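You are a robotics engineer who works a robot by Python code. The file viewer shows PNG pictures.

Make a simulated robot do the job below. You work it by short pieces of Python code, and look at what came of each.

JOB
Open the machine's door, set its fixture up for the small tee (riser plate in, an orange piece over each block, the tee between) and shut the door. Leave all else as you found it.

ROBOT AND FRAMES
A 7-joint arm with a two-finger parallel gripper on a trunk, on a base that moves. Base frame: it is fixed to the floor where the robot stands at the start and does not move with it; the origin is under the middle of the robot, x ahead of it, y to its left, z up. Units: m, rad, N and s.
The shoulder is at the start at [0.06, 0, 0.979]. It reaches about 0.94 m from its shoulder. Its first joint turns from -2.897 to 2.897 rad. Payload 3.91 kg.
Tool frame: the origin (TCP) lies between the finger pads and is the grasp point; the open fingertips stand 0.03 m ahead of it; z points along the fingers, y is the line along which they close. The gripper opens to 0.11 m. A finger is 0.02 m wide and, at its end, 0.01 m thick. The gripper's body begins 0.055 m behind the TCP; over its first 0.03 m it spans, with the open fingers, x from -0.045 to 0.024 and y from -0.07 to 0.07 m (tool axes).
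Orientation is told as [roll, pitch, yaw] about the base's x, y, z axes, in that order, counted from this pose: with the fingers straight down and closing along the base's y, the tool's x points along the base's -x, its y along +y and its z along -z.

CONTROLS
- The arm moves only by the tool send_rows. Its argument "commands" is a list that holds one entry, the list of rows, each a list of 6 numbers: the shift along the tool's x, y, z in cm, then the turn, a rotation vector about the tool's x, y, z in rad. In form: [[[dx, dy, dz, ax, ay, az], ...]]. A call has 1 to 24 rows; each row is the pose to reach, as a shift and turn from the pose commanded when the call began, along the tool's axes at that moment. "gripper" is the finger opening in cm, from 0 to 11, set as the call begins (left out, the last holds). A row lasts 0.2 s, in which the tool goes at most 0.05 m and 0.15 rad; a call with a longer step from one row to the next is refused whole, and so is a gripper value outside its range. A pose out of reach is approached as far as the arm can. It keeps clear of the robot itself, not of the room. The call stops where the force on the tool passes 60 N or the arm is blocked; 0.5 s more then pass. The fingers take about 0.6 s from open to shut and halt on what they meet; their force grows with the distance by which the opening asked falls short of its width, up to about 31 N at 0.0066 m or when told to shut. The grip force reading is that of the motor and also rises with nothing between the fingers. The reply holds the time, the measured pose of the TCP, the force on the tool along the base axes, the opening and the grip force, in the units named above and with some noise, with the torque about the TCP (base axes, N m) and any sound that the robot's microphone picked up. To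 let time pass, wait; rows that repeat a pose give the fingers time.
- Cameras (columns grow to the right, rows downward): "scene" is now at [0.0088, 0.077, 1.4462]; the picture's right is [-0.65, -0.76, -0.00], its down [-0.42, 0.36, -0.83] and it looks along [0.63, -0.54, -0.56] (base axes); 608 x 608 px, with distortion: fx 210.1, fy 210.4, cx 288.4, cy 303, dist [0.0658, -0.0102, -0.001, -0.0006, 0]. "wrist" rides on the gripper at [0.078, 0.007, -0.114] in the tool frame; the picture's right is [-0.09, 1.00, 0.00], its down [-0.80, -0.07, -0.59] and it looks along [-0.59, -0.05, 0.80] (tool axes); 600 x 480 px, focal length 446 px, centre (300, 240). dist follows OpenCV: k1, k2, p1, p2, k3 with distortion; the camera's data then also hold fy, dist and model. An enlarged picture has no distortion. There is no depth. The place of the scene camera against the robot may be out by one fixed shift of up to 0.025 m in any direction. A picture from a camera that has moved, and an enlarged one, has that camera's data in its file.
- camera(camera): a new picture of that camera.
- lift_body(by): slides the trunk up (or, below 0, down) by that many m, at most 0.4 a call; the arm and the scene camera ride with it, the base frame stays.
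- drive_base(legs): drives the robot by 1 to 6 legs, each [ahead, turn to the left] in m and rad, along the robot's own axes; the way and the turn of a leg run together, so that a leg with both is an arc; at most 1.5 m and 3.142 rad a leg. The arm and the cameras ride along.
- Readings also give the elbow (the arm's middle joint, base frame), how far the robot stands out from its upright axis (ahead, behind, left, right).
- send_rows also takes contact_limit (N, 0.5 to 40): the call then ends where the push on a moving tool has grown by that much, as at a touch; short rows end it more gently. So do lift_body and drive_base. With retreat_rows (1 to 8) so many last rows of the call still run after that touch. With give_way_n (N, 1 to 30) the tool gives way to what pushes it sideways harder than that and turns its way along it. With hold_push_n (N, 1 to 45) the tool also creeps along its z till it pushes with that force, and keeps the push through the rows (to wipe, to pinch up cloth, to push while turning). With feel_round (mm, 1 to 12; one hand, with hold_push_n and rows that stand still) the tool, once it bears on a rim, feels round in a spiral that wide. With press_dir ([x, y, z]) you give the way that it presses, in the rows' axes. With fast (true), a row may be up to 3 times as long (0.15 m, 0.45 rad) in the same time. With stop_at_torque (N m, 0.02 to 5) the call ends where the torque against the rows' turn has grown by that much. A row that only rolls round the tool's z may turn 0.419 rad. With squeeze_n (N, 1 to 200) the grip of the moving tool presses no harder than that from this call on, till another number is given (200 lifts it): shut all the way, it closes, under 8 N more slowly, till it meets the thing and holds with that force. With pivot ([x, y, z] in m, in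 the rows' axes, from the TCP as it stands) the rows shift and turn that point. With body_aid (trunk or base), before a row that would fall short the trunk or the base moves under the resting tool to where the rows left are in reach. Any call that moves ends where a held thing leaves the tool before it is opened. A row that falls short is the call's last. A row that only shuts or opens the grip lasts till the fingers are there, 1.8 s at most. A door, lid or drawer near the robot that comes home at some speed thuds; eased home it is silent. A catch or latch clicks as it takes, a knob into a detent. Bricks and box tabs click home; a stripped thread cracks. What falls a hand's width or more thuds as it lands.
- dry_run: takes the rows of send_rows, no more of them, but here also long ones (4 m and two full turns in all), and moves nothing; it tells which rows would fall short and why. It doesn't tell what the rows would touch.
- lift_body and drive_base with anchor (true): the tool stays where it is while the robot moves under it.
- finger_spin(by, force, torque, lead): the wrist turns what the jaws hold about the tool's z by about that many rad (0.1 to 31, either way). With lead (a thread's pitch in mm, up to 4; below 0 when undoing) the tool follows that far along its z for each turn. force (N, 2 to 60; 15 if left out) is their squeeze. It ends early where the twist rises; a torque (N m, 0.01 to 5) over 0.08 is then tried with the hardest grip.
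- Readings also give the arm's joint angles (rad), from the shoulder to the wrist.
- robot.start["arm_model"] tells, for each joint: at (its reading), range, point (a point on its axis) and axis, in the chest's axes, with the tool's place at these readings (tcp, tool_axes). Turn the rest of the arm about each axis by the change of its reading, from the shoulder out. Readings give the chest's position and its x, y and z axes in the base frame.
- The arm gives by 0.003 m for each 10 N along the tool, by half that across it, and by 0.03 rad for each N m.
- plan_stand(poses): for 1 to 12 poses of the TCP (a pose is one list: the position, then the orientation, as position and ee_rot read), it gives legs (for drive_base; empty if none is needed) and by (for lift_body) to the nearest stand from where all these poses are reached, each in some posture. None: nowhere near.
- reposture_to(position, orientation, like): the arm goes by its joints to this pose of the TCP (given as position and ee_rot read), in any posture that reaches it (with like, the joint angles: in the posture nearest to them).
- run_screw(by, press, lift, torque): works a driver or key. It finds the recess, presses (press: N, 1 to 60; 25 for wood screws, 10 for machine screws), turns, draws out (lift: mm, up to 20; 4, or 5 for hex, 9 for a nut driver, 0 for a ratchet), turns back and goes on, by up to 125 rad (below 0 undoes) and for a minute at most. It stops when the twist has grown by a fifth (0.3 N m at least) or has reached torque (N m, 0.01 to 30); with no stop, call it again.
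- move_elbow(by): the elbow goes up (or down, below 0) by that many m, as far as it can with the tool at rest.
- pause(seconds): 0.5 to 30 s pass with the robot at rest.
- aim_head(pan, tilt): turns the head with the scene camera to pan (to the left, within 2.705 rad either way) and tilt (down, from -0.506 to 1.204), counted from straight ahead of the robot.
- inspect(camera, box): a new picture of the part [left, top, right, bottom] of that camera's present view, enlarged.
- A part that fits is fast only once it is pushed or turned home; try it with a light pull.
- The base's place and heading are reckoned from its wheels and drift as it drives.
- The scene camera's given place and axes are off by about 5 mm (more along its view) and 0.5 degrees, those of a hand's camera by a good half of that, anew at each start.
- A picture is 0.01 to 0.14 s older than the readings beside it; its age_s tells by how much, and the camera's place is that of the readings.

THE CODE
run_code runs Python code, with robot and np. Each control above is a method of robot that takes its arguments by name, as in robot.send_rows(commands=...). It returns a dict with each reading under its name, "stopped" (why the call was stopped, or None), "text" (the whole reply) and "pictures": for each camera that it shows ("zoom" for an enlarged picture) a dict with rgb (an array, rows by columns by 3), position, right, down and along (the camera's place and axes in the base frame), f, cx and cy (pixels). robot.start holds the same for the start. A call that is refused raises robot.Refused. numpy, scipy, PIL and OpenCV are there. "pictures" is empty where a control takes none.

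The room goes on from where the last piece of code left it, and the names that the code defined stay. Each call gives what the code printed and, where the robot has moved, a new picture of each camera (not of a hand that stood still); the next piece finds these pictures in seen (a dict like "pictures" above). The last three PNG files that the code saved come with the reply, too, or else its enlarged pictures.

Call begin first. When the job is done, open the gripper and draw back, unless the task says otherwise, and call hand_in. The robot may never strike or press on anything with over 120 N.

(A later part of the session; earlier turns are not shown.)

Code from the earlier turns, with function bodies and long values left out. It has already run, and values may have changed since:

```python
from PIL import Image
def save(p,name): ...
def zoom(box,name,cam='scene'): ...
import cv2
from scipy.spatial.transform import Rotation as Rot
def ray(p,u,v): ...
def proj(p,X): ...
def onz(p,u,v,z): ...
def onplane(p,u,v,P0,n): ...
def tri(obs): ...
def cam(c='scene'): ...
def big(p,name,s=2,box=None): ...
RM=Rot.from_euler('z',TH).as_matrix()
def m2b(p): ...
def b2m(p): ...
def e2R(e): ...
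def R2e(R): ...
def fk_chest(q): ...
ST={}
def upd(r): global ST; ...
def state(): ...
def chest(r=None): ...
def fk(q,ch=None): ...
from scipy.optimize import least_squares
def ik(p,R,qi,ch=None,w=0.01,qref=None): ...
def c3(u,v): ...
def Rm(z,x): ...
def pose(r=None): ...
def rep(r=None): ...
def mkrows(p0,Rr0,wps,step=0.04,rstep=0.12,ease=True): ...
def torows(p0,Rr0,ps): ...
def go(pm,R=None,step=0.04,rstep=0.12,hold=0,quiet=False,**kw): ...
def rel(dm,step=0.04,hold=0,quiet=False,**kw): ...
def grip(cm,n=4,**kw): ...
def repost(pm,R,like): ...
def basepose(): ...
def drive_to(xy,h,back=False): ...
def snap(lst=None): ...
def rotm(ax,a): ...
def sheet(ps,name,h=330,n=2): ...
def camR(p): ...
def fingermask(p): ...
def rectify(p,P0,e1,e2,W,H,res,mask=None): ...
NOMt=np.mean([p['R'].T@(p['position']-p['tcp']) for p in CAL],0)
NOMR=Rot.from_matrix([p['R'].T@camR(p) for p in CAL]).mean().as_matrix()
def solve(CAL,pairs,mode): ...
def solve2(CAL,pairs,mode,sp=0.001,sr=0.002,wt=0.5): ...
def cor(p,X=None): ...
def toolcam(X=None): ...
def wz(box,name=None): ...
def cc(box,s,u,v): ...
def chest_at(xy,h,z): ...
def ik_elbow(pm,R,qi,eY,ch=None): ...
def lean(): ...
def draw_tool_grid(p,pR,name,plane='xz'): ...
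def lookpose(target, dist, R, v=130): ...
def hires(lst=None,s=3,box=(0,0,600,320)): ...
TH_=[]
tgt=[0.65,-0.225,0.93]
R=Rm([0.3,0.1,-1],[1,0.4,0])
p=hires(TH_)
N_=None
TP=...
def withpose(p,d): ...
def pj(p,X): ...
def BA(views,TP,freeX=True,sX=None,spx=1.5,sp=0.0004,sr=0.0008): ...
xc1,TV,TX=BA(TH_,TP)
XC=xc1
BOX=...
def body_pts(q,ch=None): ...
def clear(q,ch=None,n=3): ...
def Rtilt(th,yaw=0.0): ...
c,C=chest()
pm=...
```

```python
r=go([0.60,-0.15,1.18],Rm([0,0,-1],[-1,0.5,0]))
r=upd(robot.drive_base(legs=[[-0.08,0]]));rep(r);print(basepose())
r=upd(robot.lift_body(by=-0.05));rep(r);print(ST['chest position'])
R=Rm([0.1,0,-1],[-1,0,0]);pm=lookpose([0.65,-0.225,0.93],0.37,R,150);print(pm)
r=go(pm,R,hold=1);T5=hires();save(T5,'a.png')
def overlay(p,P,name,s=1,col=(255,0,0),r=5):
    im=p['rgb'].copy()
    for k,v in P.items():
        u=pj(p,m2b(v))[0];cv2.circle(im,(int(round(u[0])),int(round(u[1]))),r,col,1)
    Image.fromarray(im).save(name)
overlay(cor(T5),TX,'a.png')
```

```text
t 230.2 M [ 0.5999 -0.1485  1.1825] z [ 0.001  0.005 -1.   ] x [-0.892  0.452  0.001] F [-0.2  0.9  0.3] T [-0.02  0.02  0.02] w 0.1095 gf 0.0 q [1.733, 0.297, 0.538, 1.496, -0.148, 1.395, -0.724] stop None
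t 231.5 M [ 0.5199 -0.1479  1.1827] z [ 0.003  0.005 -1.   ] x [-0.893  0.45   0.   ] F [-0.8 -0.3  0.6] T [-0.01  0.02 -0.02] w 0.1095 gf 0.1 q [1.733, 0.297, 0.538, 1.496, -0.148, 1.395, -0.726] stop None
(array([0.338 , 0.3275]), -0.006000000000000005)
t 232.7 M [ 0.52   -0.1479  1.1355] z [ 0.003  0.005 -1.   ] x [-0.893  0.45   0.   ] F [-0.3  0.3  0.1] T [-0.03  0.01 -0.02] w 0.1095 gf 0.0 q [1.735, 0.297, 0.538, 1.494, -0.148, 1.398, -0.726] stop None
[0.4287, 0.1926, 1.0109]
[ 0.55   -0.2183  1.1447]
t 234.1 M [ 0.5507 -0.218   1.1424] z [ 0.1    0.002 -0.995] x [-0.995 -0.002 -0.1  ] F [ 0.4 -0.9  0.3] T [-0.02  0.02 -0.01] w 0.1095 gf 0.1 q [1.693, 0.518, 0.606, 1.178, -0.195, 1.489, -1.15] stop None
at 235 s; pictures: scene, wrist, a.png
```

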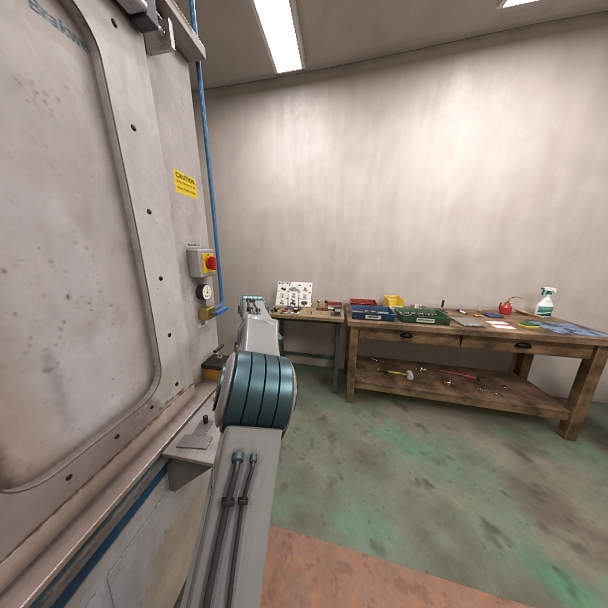

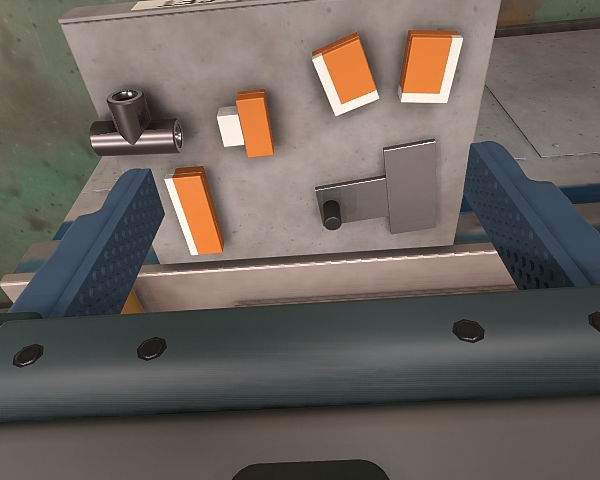

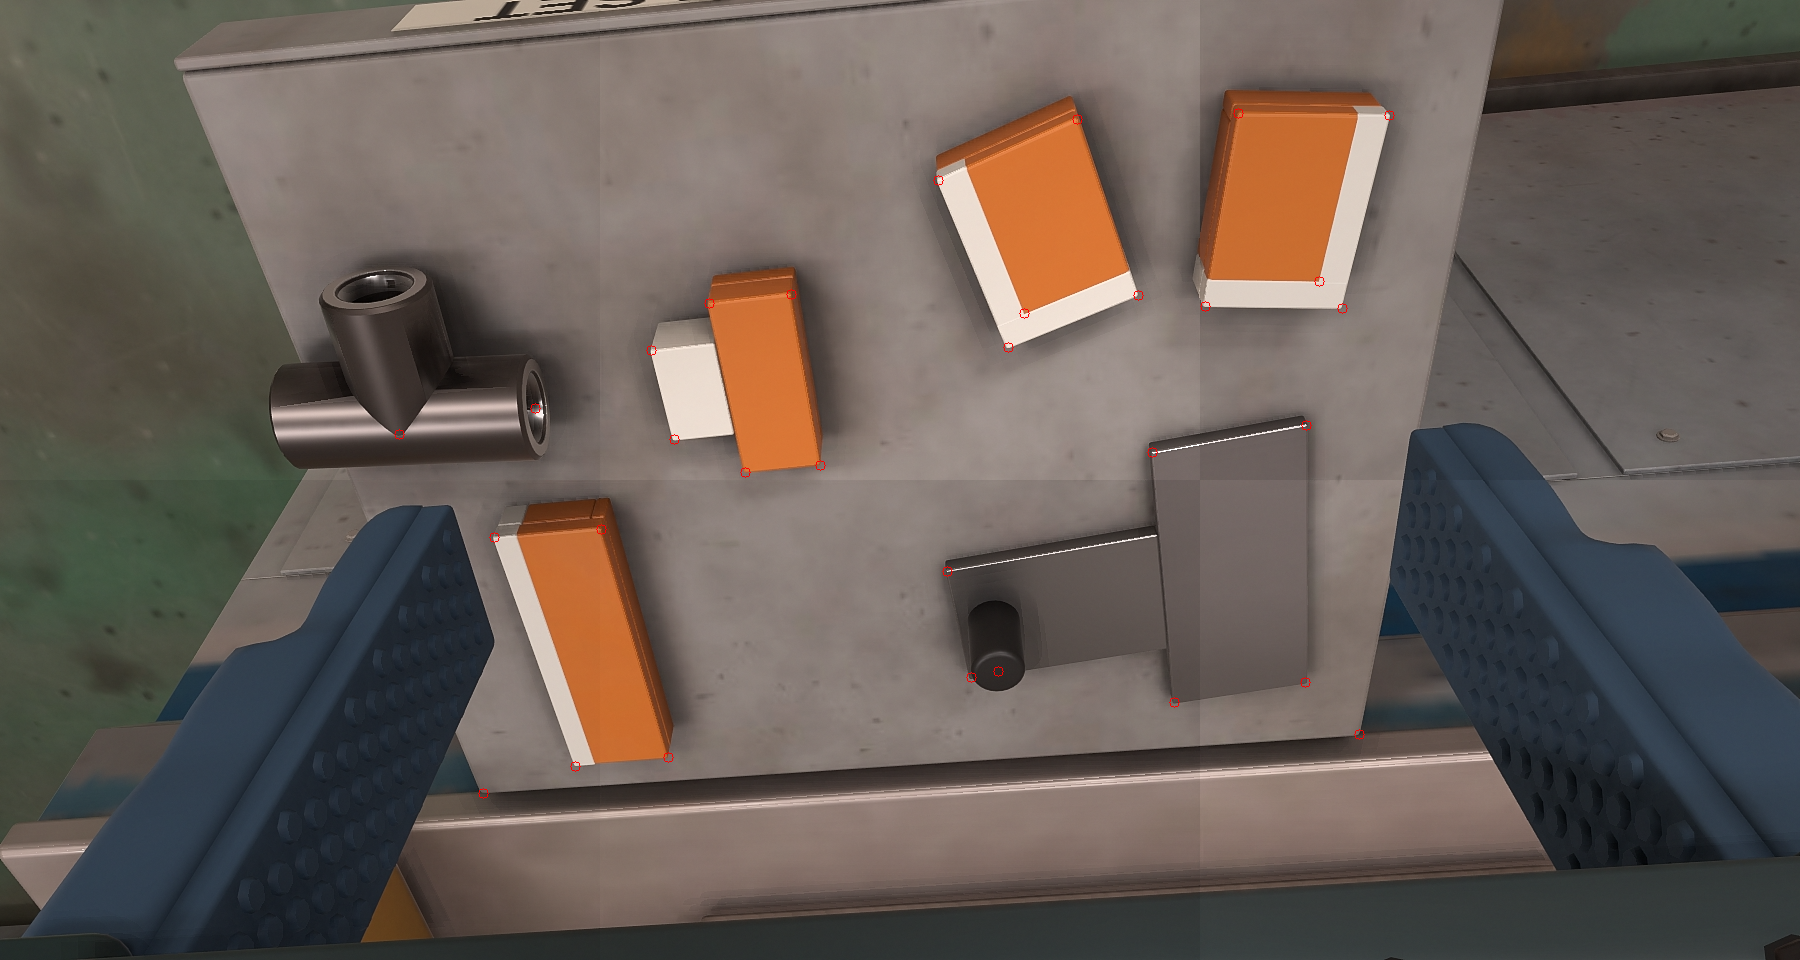

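```python
def simulate(wps,q=None):
    q=np.array(ST['joint angles'] if q is None else q); p0,Rr0=fk(q)[:2]
    worst=(9,None)
    for p,R in mkrows(p0,Rr0,[(m2b(a),b) for a,b in wps],0.04,0.12):
        q,e=ik(p,R,q); c=clear(q,n=1)[0]
        if e>0.01: print('unreach',b2m(p))
        if c[2]<worst[0]: worst=(c[2],c,b2m(p).round(3))
    print('sim end q',q.round(2),'worst',worst[1:]); return q
def path(wps,step=0.04,rstep=0.12,hold=1,**kw):
    p0,Rr0=pose()
    ps=mkrows(p0,Rr0,[(m2b(a),b) for a,b in wps],step,rstep); ps+=[ps[-1]]*hold
    while ps:
        ch=ps[:24];ps=ps[24:]
        r=upd(robot.send_rows(commands=[torows(p0,Rr0,ch)],**kw))
        if r['stopped']: break
        p0,Rr0=ch[-1]
    rep(r);print('   elbow',b2m(r['elbow']).round(3),clear(r['joint angles']));return r
WP=[([0.56,-0.05,1.18],Rtilt(0.3,-0.3)),([0.66,0.20,1.18],Rtilt(0.3,-0.3)),([0.70,0.46,1.18],Rtilt(0.3))]
simulate(WP+[([0.95,0.47,1.17],Rtilt(0.4))])
r=path(WP[:2]);r=path(WP[2:])
robot.aim_head(pan=0,tilt=0.5)
```

```text
sim end q [ 2.   -0.97  1.3   1.42  1.16  1.52 -0.44] worst (('door', 'body', 0.095), array([0.807, 0.464, 1.176]))
t 237.5 M [0.6586 0.2001 1.1787] z [ 0.277 -0.093 -0.956] x [-0.914  0.283 -0.292] F [-0.   0.3 -0.6] T [-0.01 -0.03 -0.02] w 0.1095 gf 0.2 q [1.747, -0.702, 0.649, 2.096, 0.632, 1.442, -0.908] stop None
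   elbow [0.464 0.538 1.316] [('handle', 'wrist', 0.108), ('door', 'body', 0.116), ('ledge', 'upper', 0.321)]
t 239.5 M [0.6998 0.4616 1.1789] z [ 0.296  0.005 -0.955] x [-0.955  0.    -0.296] F [-0.6 -0.2 -0.2] T [-0.02 -0.02  0.03] w 0.1095 gf 0.1 q [1.422, -1.058, 0.761, 1.998, 0.897, 1.712, -0.635] stop None
   elbow [0.382 0.64  1.213] [('door', 'body', 0.134), ('handle', 'body', 0.183), ('jamb', 'body', 0.261)]
at 241 s; pictures: scene, wrist
```

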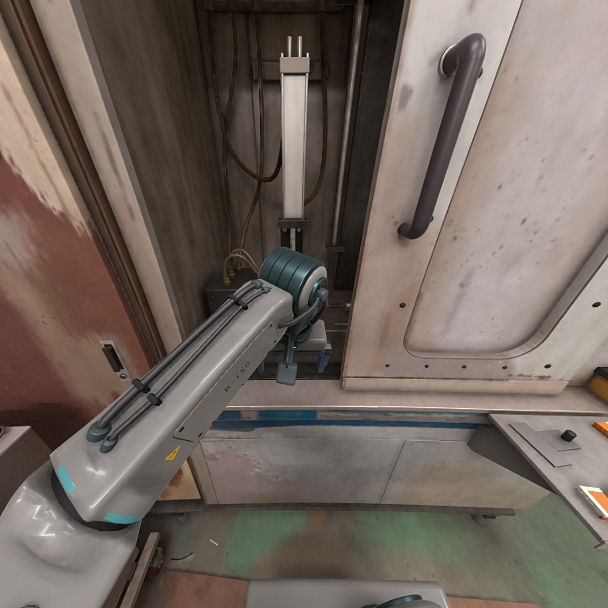

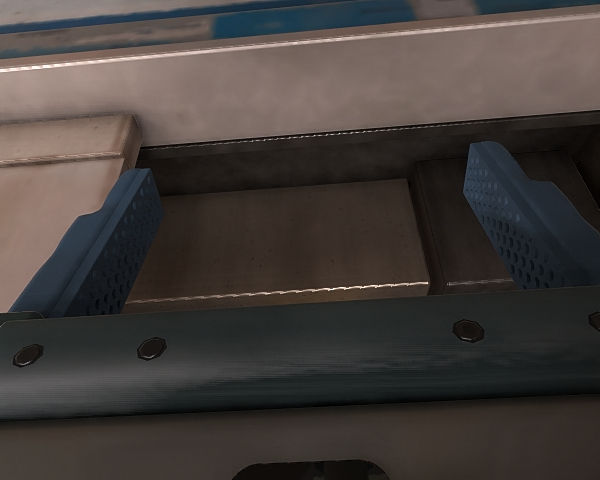

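```python
ft=[1.115,0.453,1.045]
LV=[(Rtilt(0.30),0.24,110),(Rtilt(0.45,0.45),0.23,110),(Rtilt(0.45,-0.45),0.23,110),(Rtilt(0.7),0.24,100)]
q=None
for R,d,v in LV:
    pm=lookpose(ft,d,R,v);print(pm, 'cam',b2m(m2b(pm)+R@NOMt));q=simulate([(pm,R)],q);print(b2m(fk(q)[2][3]))
for pm in ([1.15,0.453,1.10],[1.11,0.50,1.07],[1.07,0.42,1.07]):
    q=simulate([(pm,Rtilt(0.7))],q);print(b2m(fk(q)[2][3]))
```

```text
[1.077  0.4545 1.1522] cam [0.9681 0.4623 1.2382]
sim end q [ 2.57 -1.06  1.52  0.64  1.33  1.7  -0.14] worst (('pad', 'body', 0.011), array([1.077, 0.455, 1.152]))
[0.7004 0.4678 1.1933]
[1.0727 0.434  1.1384] cam [0.9607 0.3885 1.2072]
sim end q [ 2.46 -1.01  1.58  1.01  1.41  1.55 -0.81] worst (('pad', 'body', 0.016), array([1.076, 0.449, 1.149]))
[0.6748 0.4955 1.2086]
[1.0738 0.4743 1.1384] cam [0.9686 0.5338 1.2072]
sim end q [ 2.39 -1.15  1.36  0.83  1.26  1.57  0.25] worst (('hose', 'body', 0.001), array([1.074, 0.474, 1.138]))
[0.6771 0.5298 1.1695]
[1.0408 0.4541 1.1332] cam [0.9069 0.4619 1.17  ]
sim end q [ 2.1  -1.1   1.35  1.45  1.47  1.22 -0.55] worst (('hose', 'body', 0.009), array([1.067, 0.47 , 1.137]))
[0.6022 0.5929 1.1863]
sim end q [ 2.42 -1.19  1.47  0.99  1.53  1.19 -0.34] worst (('pad', 'wrist', 0.012), array([1.15 , 0.453, 1.1  ]))
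[0.6906 0.526  1.1495]
sim end q [ 2.22 -1.23  1.45  1.21  1.53  1.14 -0.38] worst (('hose', 'body', -0.005), array([1.11, 0.5 , 1.07]))
[0.6474 0.5829 1.1382]
sim end q [ 2.19 -1.16  1.45  1.49  1.58  1.14 -0.65] worst (('hose', 'body', 0.01), array([1.097, 0.473, 1.07 ]))
[0.6332 0.5836 1.1608]
at 241 s; pictures: none, as the robot has not moved
```

```python
LV=[(Rtilt(0.25),0.29,200),(Rtilt(0.35,0.45),0.28,190),(Rtilt(0.35,-0.3),0.30,200),(Rtilt(0.7),0.27,120)]
q=None;LP=[]
for R,d,v in LV:
    pm=lookpose(ft,d,R,v);LP.append((pm,R));print(pm, 'cam',b2m(m2b(pm)+R@NOMt));q=simulate([(pm,R)],q)
FV=[]
r=path([([0.88,0.46,1.17],Rtilt(0.3))])
r=upd(robot.move_elbow(by=0.08));rep(r);print(b2m(r['elbow']))
r=path([LP[0]],step=0.025);p=hires(FV);save(p,'a.png')
```

```text
[1.0113 0.4598 1.159 ] cam [0.9068 0.4676 1.2504]
sim end q [ 2.33 -1.02  1.43  1.01  1.22  1.72 -0.31] worst (('hose', 'body', 0.037), array([1.011, 0.46 , 1.159]))
[1.0198 0.4137 1.1467] cam [0.9146 0.3714 1.2271]
sim end q [ 2.37 -0.96  1.52  1.17  1.29  1.62 -0.9 ] worst (('door', 'wrist', 0.031), array([1.02 , 0.414, 1.147]))
[1.0002 0.496  1.1543] cam [0.8944 0.5368 1.2348]
sim end q [ 2.18 -1.09  1.31  1.11  1.22  1.64  0.01] worst (('hose', 'body', 0.028), array([1.   , 0.496, 1.154]))
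[1.0095 0.4556 1.139 ] cam [0.8757 0.4634 1.1758]
sim end q [ 2.02 -1.1   1.29  1.56  1.46  1.24 -0.58] worst (('hose', 'body', 0.037), array([1.003, 0.486, 1.15 ]))
t 242.8 M [0.8811 0.4592 1.1719] z [ 0.297  0.    -0.955] x [-0.955 -0.001 -0.297] F [-0.  -0.2  0.6] T [ 0.02 -0.02  0.02] w 0.1095 gf 0.1 q [1.874, -0.962, 1.18, 1.576, 1.079, 1.623, -0.517] stop None
   elbow [0.528 0.601 1.235] [('door', 'body', 0.089), ('handle', 'wrist', 0.151), ('lbox', 'body', 0.159)]
t 244.2 M [0.8815 0.4588 1.1722] z [ 0.301  0.001 -0.954] x [-0.954  0.    -0.301] F [-0.1  0.1  0.9] T [ 0.   -0.01 -0.01] w 0.1095 gf 0.1 q [1.756, -0.628, 1.468, 1.581, 0.712, 1.33, -0.286] stop None
[0.478  0.5311 1.3169]
t 246.2 M [1.0098 0.4584 1.1601] z [ 0.247 -0.008 -0.969] x [-0.969  0.002 -0.247] F [-0.7 -0.5  0.8] T [ 0.01  0.   -0.02] w 0.1095 gf 0.0 q [2.33, -0.824, 1.806, 1.025, 0.862, 1.532, -0.202] stop None
   elbow [0.622 0.504 1.26 ] [('hose', 'body', 0.038), ('pad', 'body', 0.062), ('brk', 'fore', 0.077)]
at 247 s; pictures: scene, wrist, a.png
```

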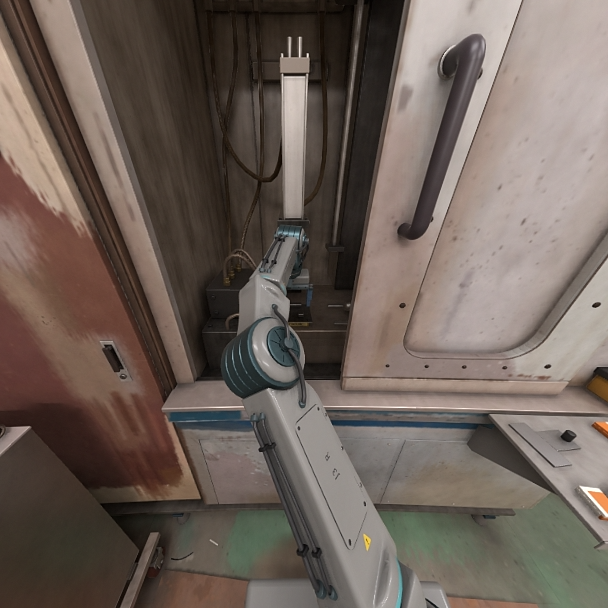

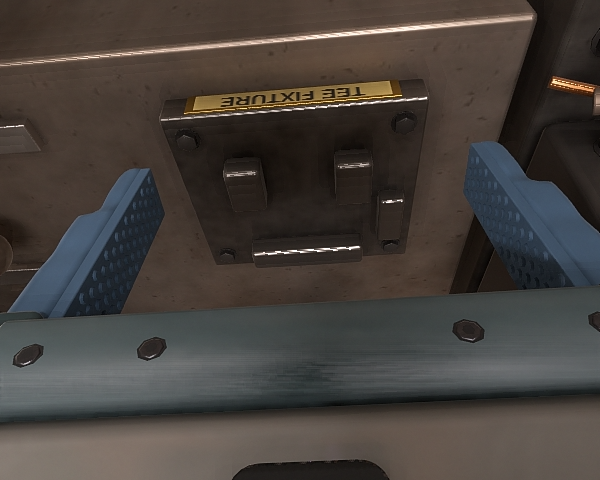

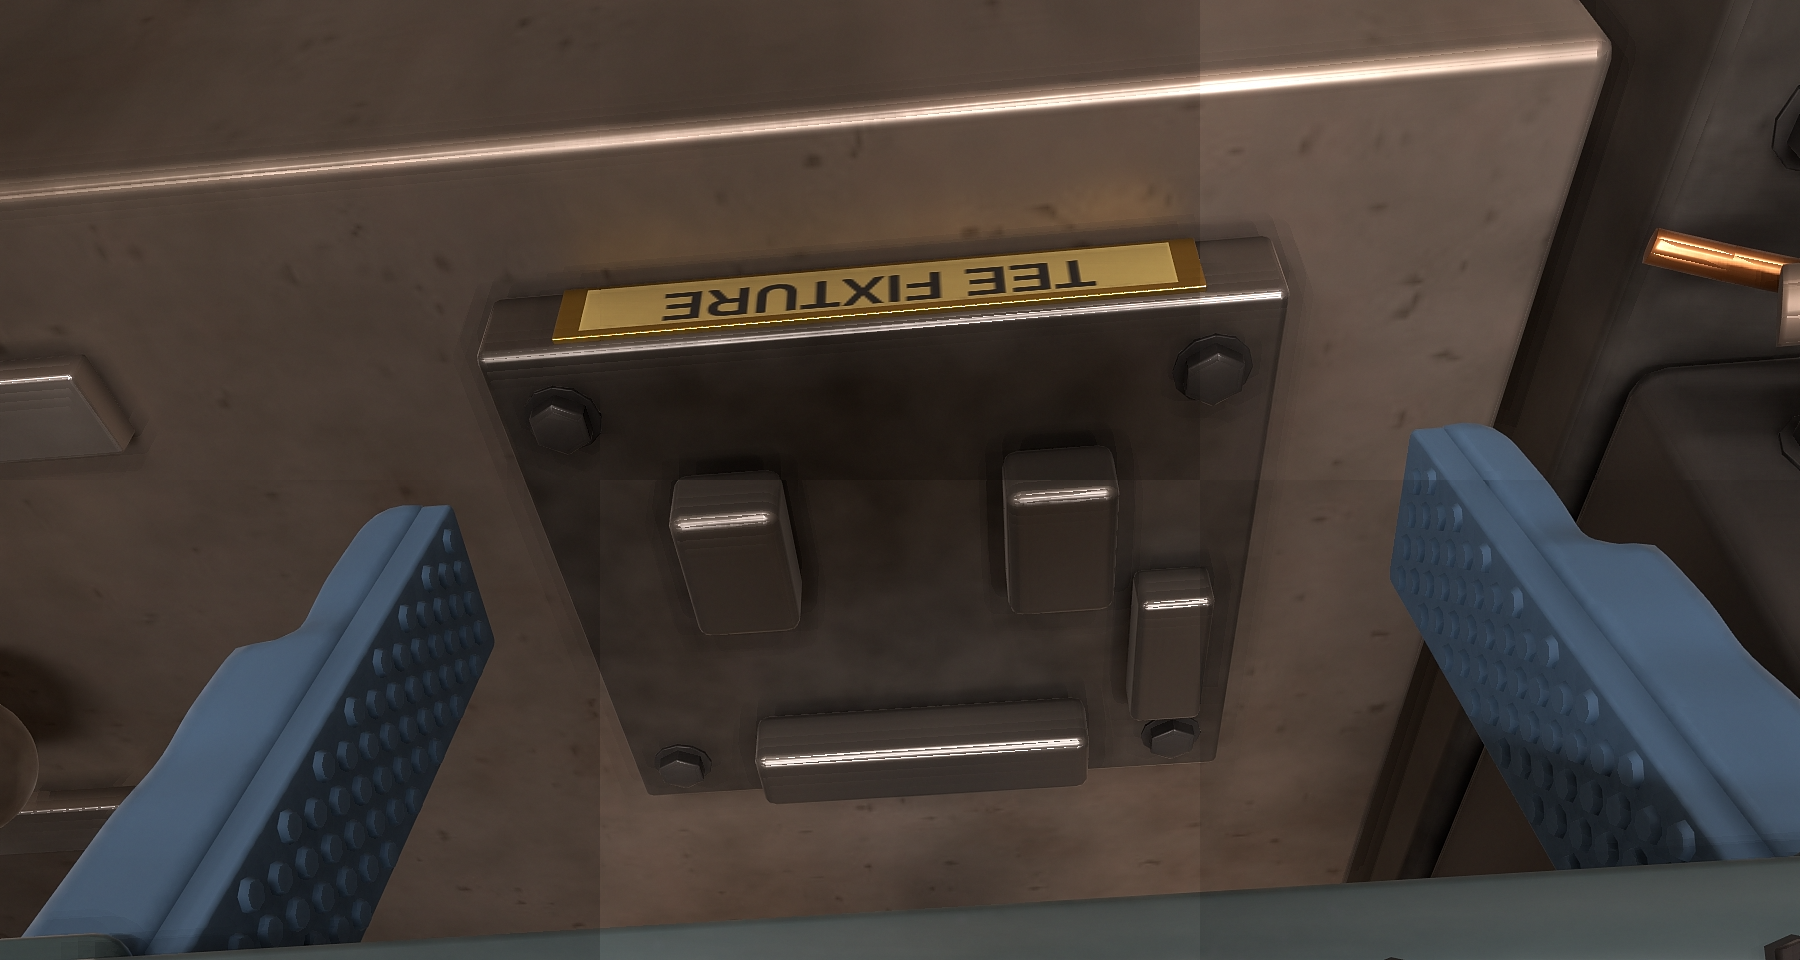

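```python
def gam(p,g=0.6):
    q=dict(p);q['rgb']=(255*(p['rgb']/255.)**g).astype(np.uint8);return q
r=path([LP[1]],step=0.025);p=hires(FV);save(gam(p),'a.png')
r=path([LP[0],LP[2]],step=0.025);p=hires(FV);save(gam(p),'b.png')
r=path([LP[3]],step=0.025);p=hires(FV);save(gam(p),'c.png')
```

```text
t 248.0 M [1.0223 0.4138 1.1465] z [ 0.306  0.155 -0.939] x [-0.843 -0.414 -0.343] F [-0.1 -0.  -0.3] T [ 0.02  0.05 -0.03] w 0.1095 gf 0.1 q [2.419, -0.73, 1.936, 1.168, 0.925, 1.4, -0.791] stop None
   elbow [0.621 0.47  1.281] [('door', 'wrist', 0.032), ('pad', 'body', 0.063), ('brk', 'wrist', 0.08)]
t 250.4 M [0.9997 0.4953 1.1548] z [ 0.332 -0.101 -0.938] x [-0.896  0.278 -0.347] F [-0.1  0.3  1. ] T [-0.01 -0.03  0.02] w 0.1095 gf 0.0 q [2.15, -0.874, 1.669, 1.124, 0.853, 1.429, 0.124] stop None
   elbow [0.593 0.549 1.25 ] [('hose', 'body', 0.029), ('lbox2', 'body', 0.061), ('pad', 'body', 0.083)]
t 252.3 M [1.0083 0.4577 1.1393] z [ 0.643  0.003 -0.765] x [-0.765  0.005 -0.643] F [ 0.7 -0.6  0.8] T [ 0.01 -0.01 -0.02] w 0.1095 gf 0.1 q [1.97, -0.723, 1.684, 1.562, 0.99, 0.846, -0.421] stop None
   elbow [0.536 0.542 1.288] [('hose', 'body', 0.068), ('lbox', 'body', 0.081), ('door', 'body', 0.089)]
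at 253 s; pictures: scene, wrist, a.png, b.png, c.png
```

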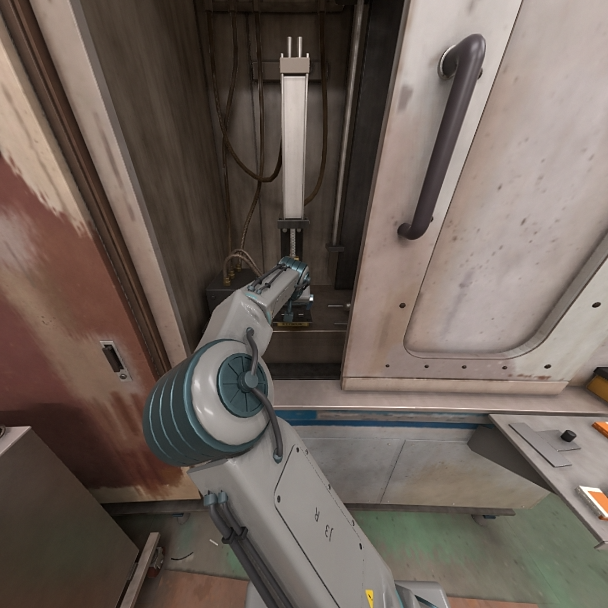

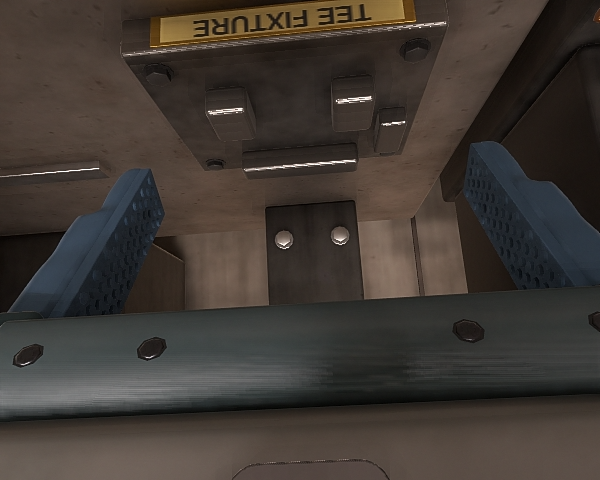

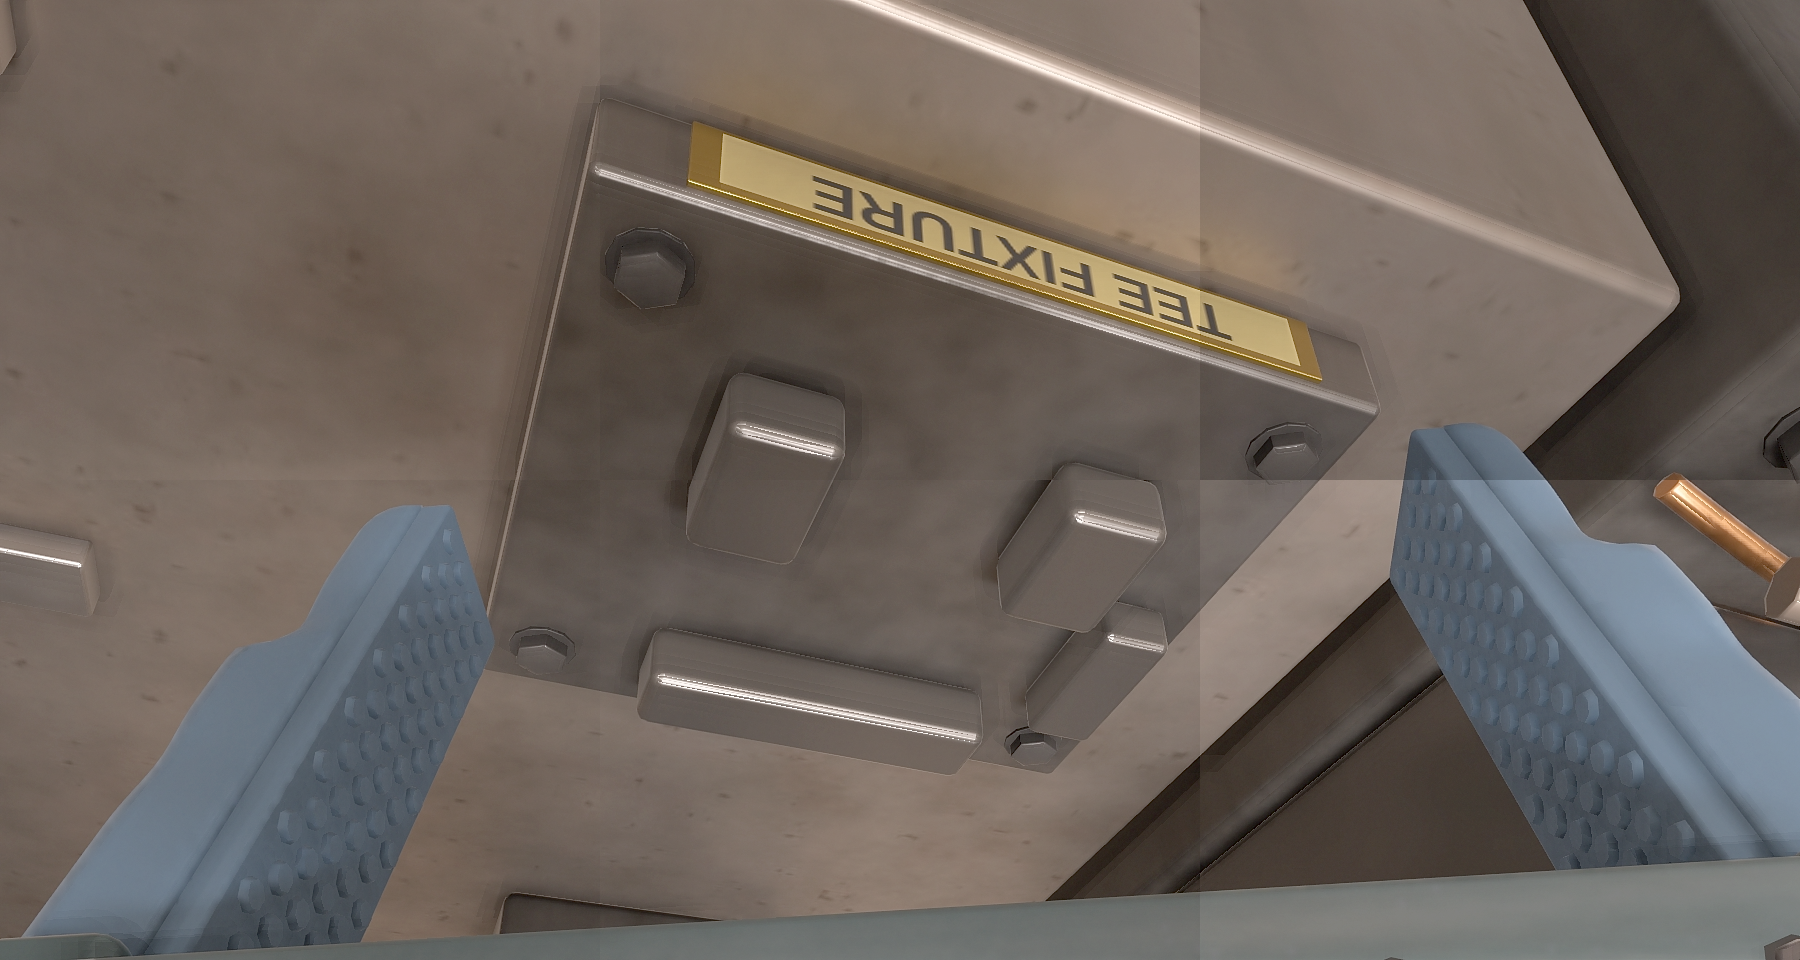

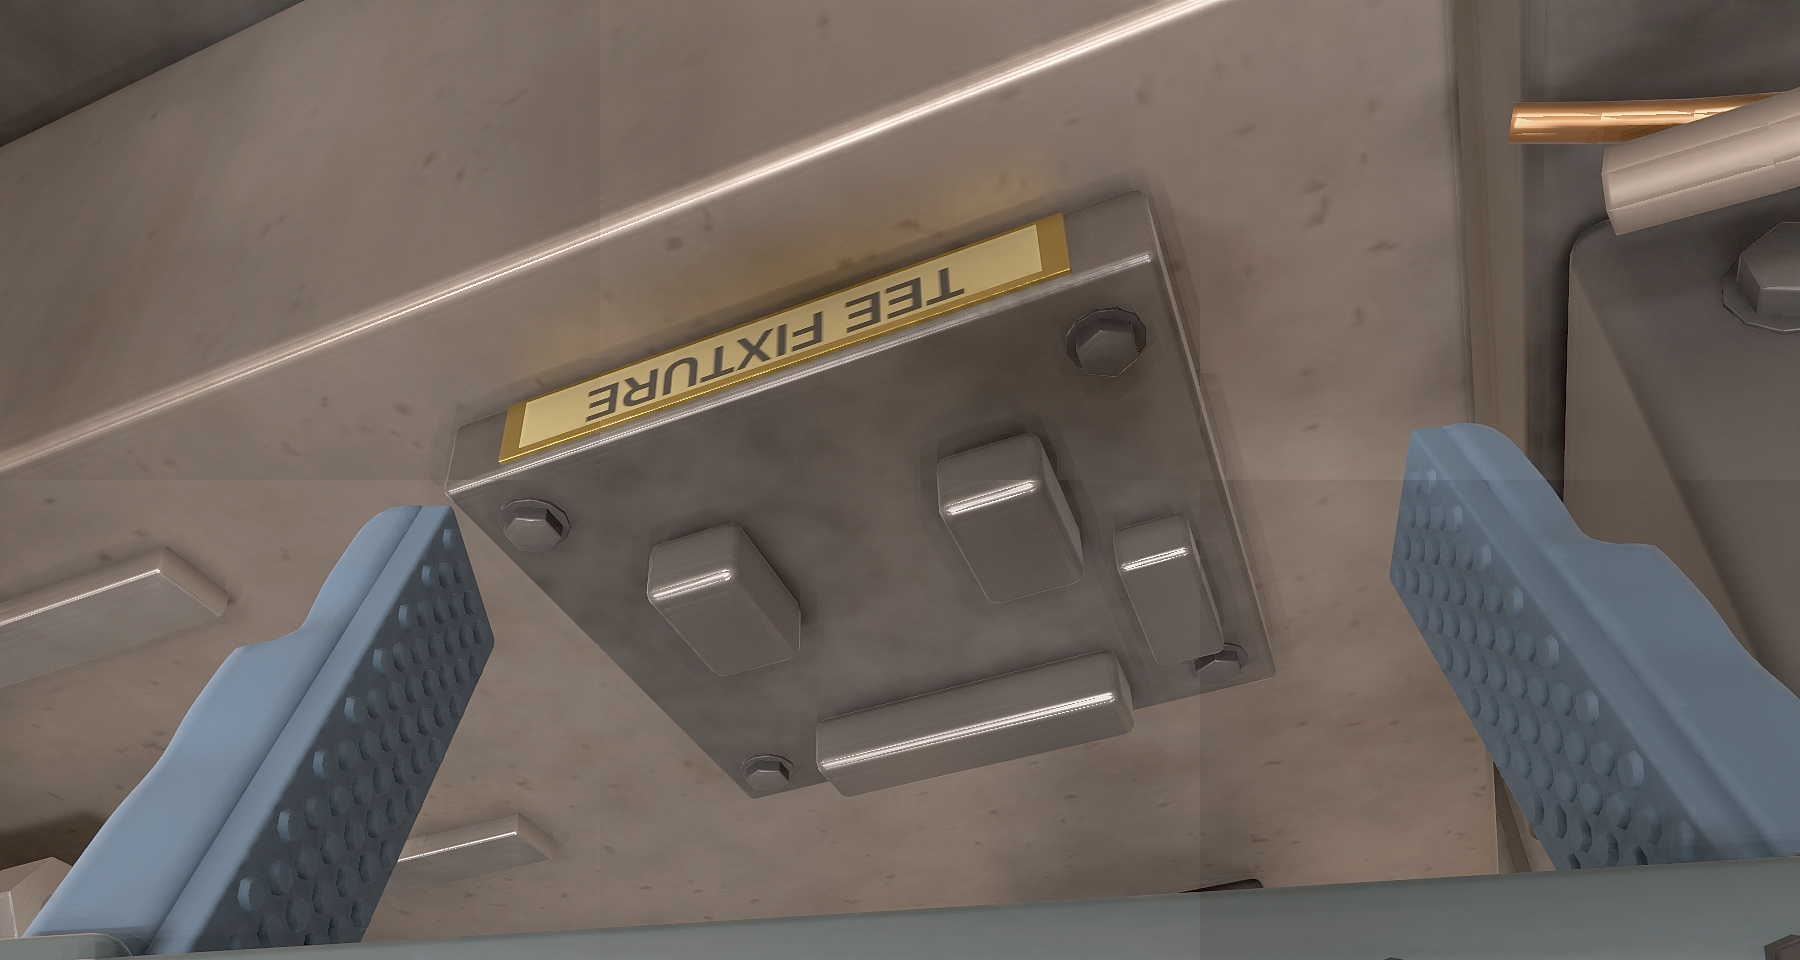

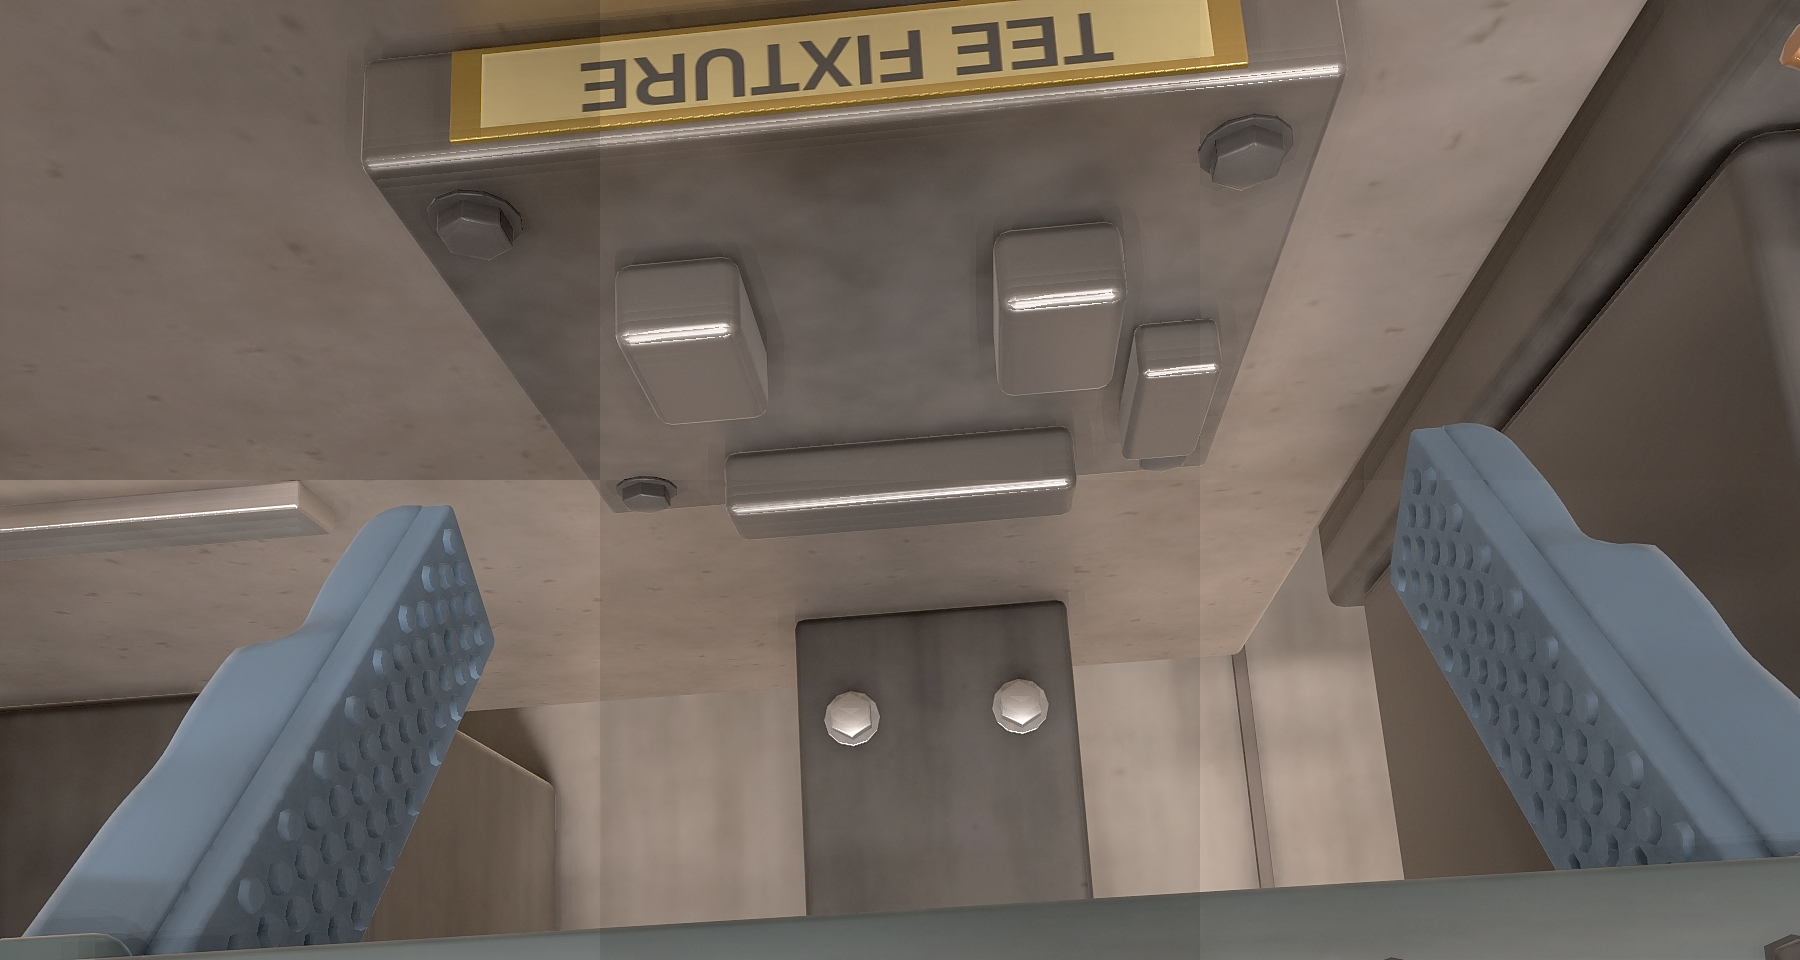

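```python
FP={'L1':[(578,331),(720,182),(518,448),(482,128)],'L2':[(583,290),(723,135),(526,403),(481,54)],'L3':[(1178,282),(1301,366),(1042,269),(1214,56)],'L4':[(1168,242),(1288,319),(1036,224),N_],
'b_fr':[(557,429),(648,279),(527,532),(471,237)],'b_fl':[(1216,379),(1289,463),(1107,354),(1247,167)],'b_br':[(680,773),(540,658),(767,779),(645,503)],'b_bl':[(1171,745),(1033,754),(1220,669),N_],
'p_br':[(651,795),N_,(753,798),(614,513)],'p_bl':[(1214,760),(1053,773),(1274,677),(1203,464)],'cu':[(1652,246),(1667,485),(1513,123),N_],'h2':[N_,(1781,590),(1611,191),N_]}
_,FVc,FX=BA(FV,FP,freeX=False)
for k,v in FX.items(): print(k,(v*1000).round(1))
SIL={'RB':[[(671,510),(685,580),(750,631),(800,590),(792,530),(730,473)],[(790,385),(740,555),(820,510),(844,425),(688,510),(709,435)],[(695,533),(649,572),(685,640),(760,668),(770,570),(800,632)],[(680,261),(616,300),(640,382),(712,421),(754,315),(767,390)]],
'LB':[[(1060,449),(1003,480),(1006,570),(1060,610),(1116,550),(1116,475)],[(1115,472),(1028,515),(999,585),(1045,622),(1128,585),(1163,512)],[(988,445),(938,485),(963,555),(1035,594),(1082,565),(1060,485)],[(1058,227),(993,265),(995,350),(1057,391),(1118,340),(1125,265)]],
'SB':[[(1170,570),(1130,635),(1167,717),(1205,660),(1213,592)],[(1138,608),(1166,638),(1122,697),(1050,668),(1027,703)],[(1152,520),(1115,548),(1137,618),(1188,658),(1205,572)],[(1176,322),(1128,367),(1158,456),(1208,410),(1220,348)]],
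'FB':[[(920,708),(757,745),(764,785),(925,793),(1086,735),(1086,762)],[(820,660),(645,665),(800,746),(981,715),(971,755)],[(965,685),(817,742),(830,780),(990,764),(1133,715),(1123,672)],[(900,440),(727,482),(736,522),(905,526),(1074,455),(1073,495)]]}
def raybox(o,d,lo,hi):
    t0=(0.5*(lo+hi)-o)@d; t=t0+np.linspace(-0.06,0.06,601)
    X=o+t[:,None]*d; c=0.5*(lo+hi);h=0.5*(hi-lo);q=np.abs(X-c)-h
    return (np.linalg.norm(np.maximum(q,0),axis=1)+np.minimum(q.max(1),0)).min()
RAYS={k:[(b2m(ray(v,*uv)[0]),RM.T@ray(v,*uv)[1]) for v,l in zip(FVc,SIL[k]) for uv in l] for k in SIL}
zp=FX['p_bl'][2]
init={'RB':[1.085,1.115,0.41,0.43,0.015],'LB':[1.085,1.115,0.476,0.496,0.015],'SB':[1.115,1.15,0.50,0.517,0.012],'FB':[1.16,1.18,0.415,0.49,0.015]}
dx=FX['p_bl'][0]-1.19
x0=np.r_[np.concatenate([np.array(init[k])+[dx,dx,0,0,0] for k in SIL]),zp,0.0025,0.0]
cen=np.array([FX['b_fr'],FX['b_fl'],FX['b_br'],FX['b_bl']]).mean(0)
def f(x):
    e=[];Rz=Rot.from_euler('z',-x[22]).as_matrix()
    for i,k in enumerate(SIL):
        a=x[5*i:5*i+5];rho=x[21]
        lo=np.array([a[0],a[2],x[20]])+rho;hi=np.array([a[1],a[3],x[20]+a[4]])-rho
        for o,d in RAYS[k]: e.append((raybox(Rz@(o-cen)+cen,Rz@d,lo,hi)-rho)*1000)
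    return np.r_[e,(x[20]-zp)*300]
s=least_squares(f,x0,x_scale=0.001,diff_step=None,loss='soft_l1',f_scale=0.3)
print((s.x[:20].reshape(4,5)*1000).round(1),s.x[20:],cen,np.sqrt(np.mean(s.fun**2)),np.abs(s.fun).max())
BL={k:s.x[5*i:5*i+5] for i,k in enumerate(SIL)};ZP=s.x[20];FYAW=s.x[22]
print('yaw from bolts',np.arctan2(-(FX['b_fl']-FX['b_fr'])[0],(FX['b_fl']-FX['b_fr'])[1]),np.arctan2((FX['b_bl']+FX['b_br']-FX['b_fl']-FX['b_fr'])[1],(FX['b_bl']+FX['b_br']-FX['b_fl']-FX['b_fr'])[0]))
```

```text
xc [ 0.0014 -0.0006 -0.0026 -0.004  -0.001   0.0028] rms px 0.8773434209088156
[[-0.2 -0.4  0.3  0.9 -0.1 -0.1]
 [ 0.1  0.2 -0.  -0.5  0.2 -0.2]
 [ 0.1 -0.1 -0.   0.3  0.1  0.2]
 [-0.2  0.1 -0.  -0.5 -0.2  0.2]]
L1 [1047.3  394.  1035.8]
L2 [1047.2  393.8 1023. ]
L3 [1047.4  503.7 1035.8]
L4 [1047.3  503.7 1023. ]
b_fr [1062.9  386.6 1043.4]
b_fl [1063.3  510.5 1043.7]
b_br [1173.   386.5 1043.1]
b_bl [1174.4  510.5 1042.5]
p_br [1186.8  375.2 1039.2]
p_bl [1185.9  522.3 1039.7]
cu [1039.1  578.6 1049.4]
h2 [1031.3  583.1 1079.2]
[[1079.7 1111.5  405.5  426.2   14.3]
 [1079.8 1111.2  471.   492.1   14.2]
 [1115.2 1150.7  498.6  513.8   12.3]
 [1156.7 1174.1  409.6  488.    13.4]] [ 1.0402 -0.0019 -0.0022] [1.1184 0.4485 1.0432] 0.2511911058563666 1.2173661183168545
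yaw from bolts -0.0033883523064404163 -0.0002468333689712698
at 253 s; pictures: none, as the robot has not moved
```

```python
best=None
for rho in (0.001,0.002,0.0025,0.003,0.004):
    g=lambda y: f(np.r_[y[:21],rho,y[21]])
    s2=least_squares(g,np.r_[s.x[:21],0.0],x_scale=0.001,loss='soft_l1',f_scale=0.3)
    print(rho,np.sqrt(np.mean(s2.fun**2)).round(3),s2.x[20:]);print((s2.x[:20].reshape(4,5)*1000).round(1))
    if best is None or s2.cost<best[0]: best=(s2.cost,rho,s2.x)
print(best[1])
```

```text
0.001 0.217 [ 1.04   -0.0076]
[[1079.6 1112.   405.2  426.3   14.6]
 [1079.2 1111.1  470.8  492.1   14.6]
 [1114.6 1153.4  498.6  514.3   10.9]
 [1156.3 1173.4  409.9  488.4   14.3]]
0.002 0.193 [ 1.0399 -0.0071]
[[1079.1 1112.2  405.   426.4   15.1]
 [1078.9 1111.5  470.7  492.2   15. ]
 [1114.2 1153.9  498.5  514.5   11.2]
 [1155.9 1173.5  409.7  488.5   14.9]]
0.0025 0.186 [ 1.0397 -0.0073]
[[1079.  1112.3  405.   426.5   15.4]
 [1078.7 1111.7  470.6  492.3   15.3]
 [1114.  1154.1  498.4  514.5   11.4]
 [1155.7 1173.5  409.7  488.5   15.3]]
0.003 0.183 [ 1.0396 -0.0077]
[[1078.8 1112.4  404.9  426.6   15.7]
 [1078.5 1111.8  470.6  492.3   15.5]
 [1113.8 1154.2  498.3  514.6   11.7]
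 [1155.5 1173.5  409.6  488.6   15.6]]
0.004 0.187 [ 1.0394 -0.0082]
[[1078.4 1112.6  404.7  426.7   16.3]
 [1078.  1112.1  470.4  492.5   16. ]
 [1113.4 1154.5  498.2  514.8   12.1]
 [1155.1 1173.6  409.5  488.8   16.2]]
0.003
at 253 s; pictures: none, as the robot has not moved
```

```python
BL={'RB':np.array([1078.5,1112.2,405.0,426.9,16])/1000,'LB':np.array([1078.5,1112.2,470.6,492.5,16])/1000,'SB':np.array([1114.2,1154.4,498.3,514.5,12])/1000,'FB':np.array([1155.5,1173.5,409.3,488.4,16])/1000}
ZP=1.0396; ZT=0.9187
BOX.update({'pad':([1.11,0.425,1.24],[1.156,0.473,1.275]),'rod':([1.12,0.437,1.27],[1.146,0.461,1.38]),'brk':([1.09,0.397,1.362],[1.4,0.502,1.8]),'hose':([1.10,0.547,1.168],[1.2,0.75,1.29]),'hose_b':([1.07,0.58,1.168],[1.2,0.75,1.29]),'lbox':([0.995,0.578,0.9],[1.4,0.8,1.095]),'lbox2':([1.07,0.59,0.9],[1.4,0.8,1.165]),'table':([1.025,0.0,0.9],[1.5,0.58,1.019]),'fix':([1.047,0.374,1.0],[1.188,0.524,1.04])})
OUT=[([0.88,0.46,1.17],Rtilt(0.35)),([0.70,0.46,1.18],Rtilt(0.3)),([0.66,0.20,1.18],Rtilt(0.3,-0.1)),([0.60,-0.05,1.15],Rtilt(0.3,0.3))]
yawR=np.pi/2+0.1124
RR_=Rtilt(0.3,yawR); fw=np.array([np.cos(yawR),np.sin(yawR),0])
gR=np.array([0.7129,-0.2055,0.9582])-fw*0.0064
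q=simulate(OUT);q=simulate([(gR+[0,0,0.08],RR_),(gR,RR_)],q)
r=path(OUT[:2]);r=path(OUT[2:])
q=simulate([(gR+[0,0,0.08],RR_),(gR,RR_)])
```

```text
sim end q [ 1.34  0.07  0.13  1.71  0.3   1.35 -1.58] worst (('door', 'body', 0.089), array([0.977, 0.458, 1.144]))
sim end q [ 1.19  0.94  0.29  0.89 -0.1   1.6  -2.67] worst (('door', 'body', 0.03), array([ 0.714, -0.212,  1.038]))
t 255.6 M [0.6987 0.4605 1.1791] z [ 0.298  0.001 -0.954] x [-0.954 -0.001 -0.298] F [-0.4 -0.  -0.7] T [ 0.01 -0.01  0.01] w 0.1095 gf 0.0 q [1.138, -0.826, 0.829, 2.004, 0.698, 1.461, -0.394] stop None
   elbow [0.316 0.57  1.28 ] [('door', 'body', 0.133), ('handle', 'body', 0.182), ('jamb', 'body', 0.264)]
t 259.0 M [ 0.6013 -0.0534  1.1509] z [ 0.279  0.082 -0.957] x [-0.914 -0.282 -0.291] F [ 0.3  0.1 -0.4] T [-0.   -0.02 -0.03] w 0.1095 gf 0.1 q [1.321, 0.08, 0.112, 1.707, 0.293, 1.346, -1.578] stop None
   elbow [0.423 0.259 1.384] [('door', 'body', 0.174), ('handle', 'fore', 0.26), ('tray', 'body', 0.274)]
sim end q [ 1.19  0.94  0.27  0.9  -0.09  1.59 -2.67] worst (('door', 'body', 0.03), array([ 0.714, -0.212,  1.038]))
at 259 s; pictures: scene, wrist
```

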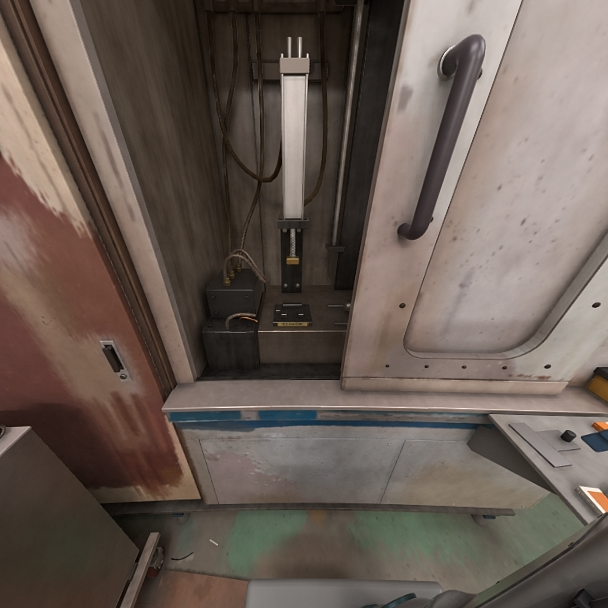

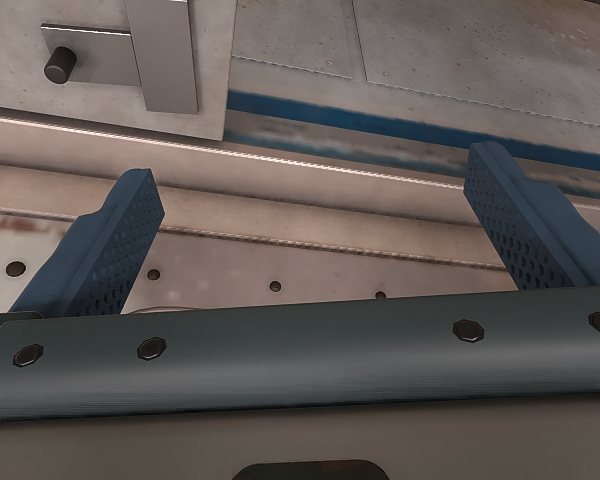

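```python
def est():
    p=dict(robot.camera(camera='wrist')['pictures']['wrist']); t,R=pose()
    Rc=camR(p)@NOMR.T; tc=p['position']-Rc@NOMt
    return (t+tc)/2,Rot.from_matrix([R,Rc]).mean().as_matrix()
def fine(pm,R,n=3,tol=0.0008,rtol=0.005,**kw):
    for i in range(n+1):
        state();t,Rr=est();e=m2b(pm)-t;er=Rot.from_matrix(Rr.T@R).as_rotvec()
        if (np.linalg.norm(e)<tol and np.linalg.norm(er)<rtol) or i==n: break
        ps=mkrows(t,Rr,[(m2b(pm),R)],0.01,0.05);ps+=[ps[-1]]
        r=upd(robot.send_rows(commands=[torows(t,Rr,ps)],**kw))
        if r['stopped']: rep(r);break
    print('fine: err mm',(RM.T@e*1000).round(1),'rot mrad',(RM.T@Rr@er*1000).round(1),'iters',i)
r=path([(gR+[0,0,0.09],RR_)],gripper=3.6)
r=path([(gR+[0,0,0.035],RR_)],step=0.02)
fine(gR+[0,0,0.035],RR_)
G0=hires();overlay(cor(G0),TX,'a.png')
```

```text
t 262.0 M [ 0.7138 -0.2099  1.0491] z [-0.037  0.296 -0.954] x [ 0.11  -0.948 -0.298] F [ 0.1 -0.2 -0.2] T [ 0.04 -0.05 -0.01] w 0.0353 gf 0.0 q [1.18, 0.929, 0.333, 0.67, -0.126, 1.84, -2.646] stop None
   elbow [0.536 0.027 1.206] [('door', 'body', 0.03), ('oil', 'cam', 0.067), ('valve', 'cam', 0.069)]
t 263.2 M [ 0.7148 -0.2117  0.9918] z [-0.03   0.296 -0.955] x [ 0.111 -0.948 -0.297] F [ 0.5  0.7 -0.3] T [-0.01 -0.03 -0.01] w 0.0353 gf 0.1 q [1.204, 0.932, 0.333, 0.833, -0.122, 1.676, -2.651] stop None
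   elbow [0.529 0.022 1.204] [('door', 'body', 0.03), ('oil', 'cam', 0.049), ('valve', 'fore', 0.086)]
fine: err mm [ 0.9 -0.1 -0.5] rot mrad [-5.1 -1.5 -5.9] iters 3
at 267 s; pictures: scene, wrist, a.png
```

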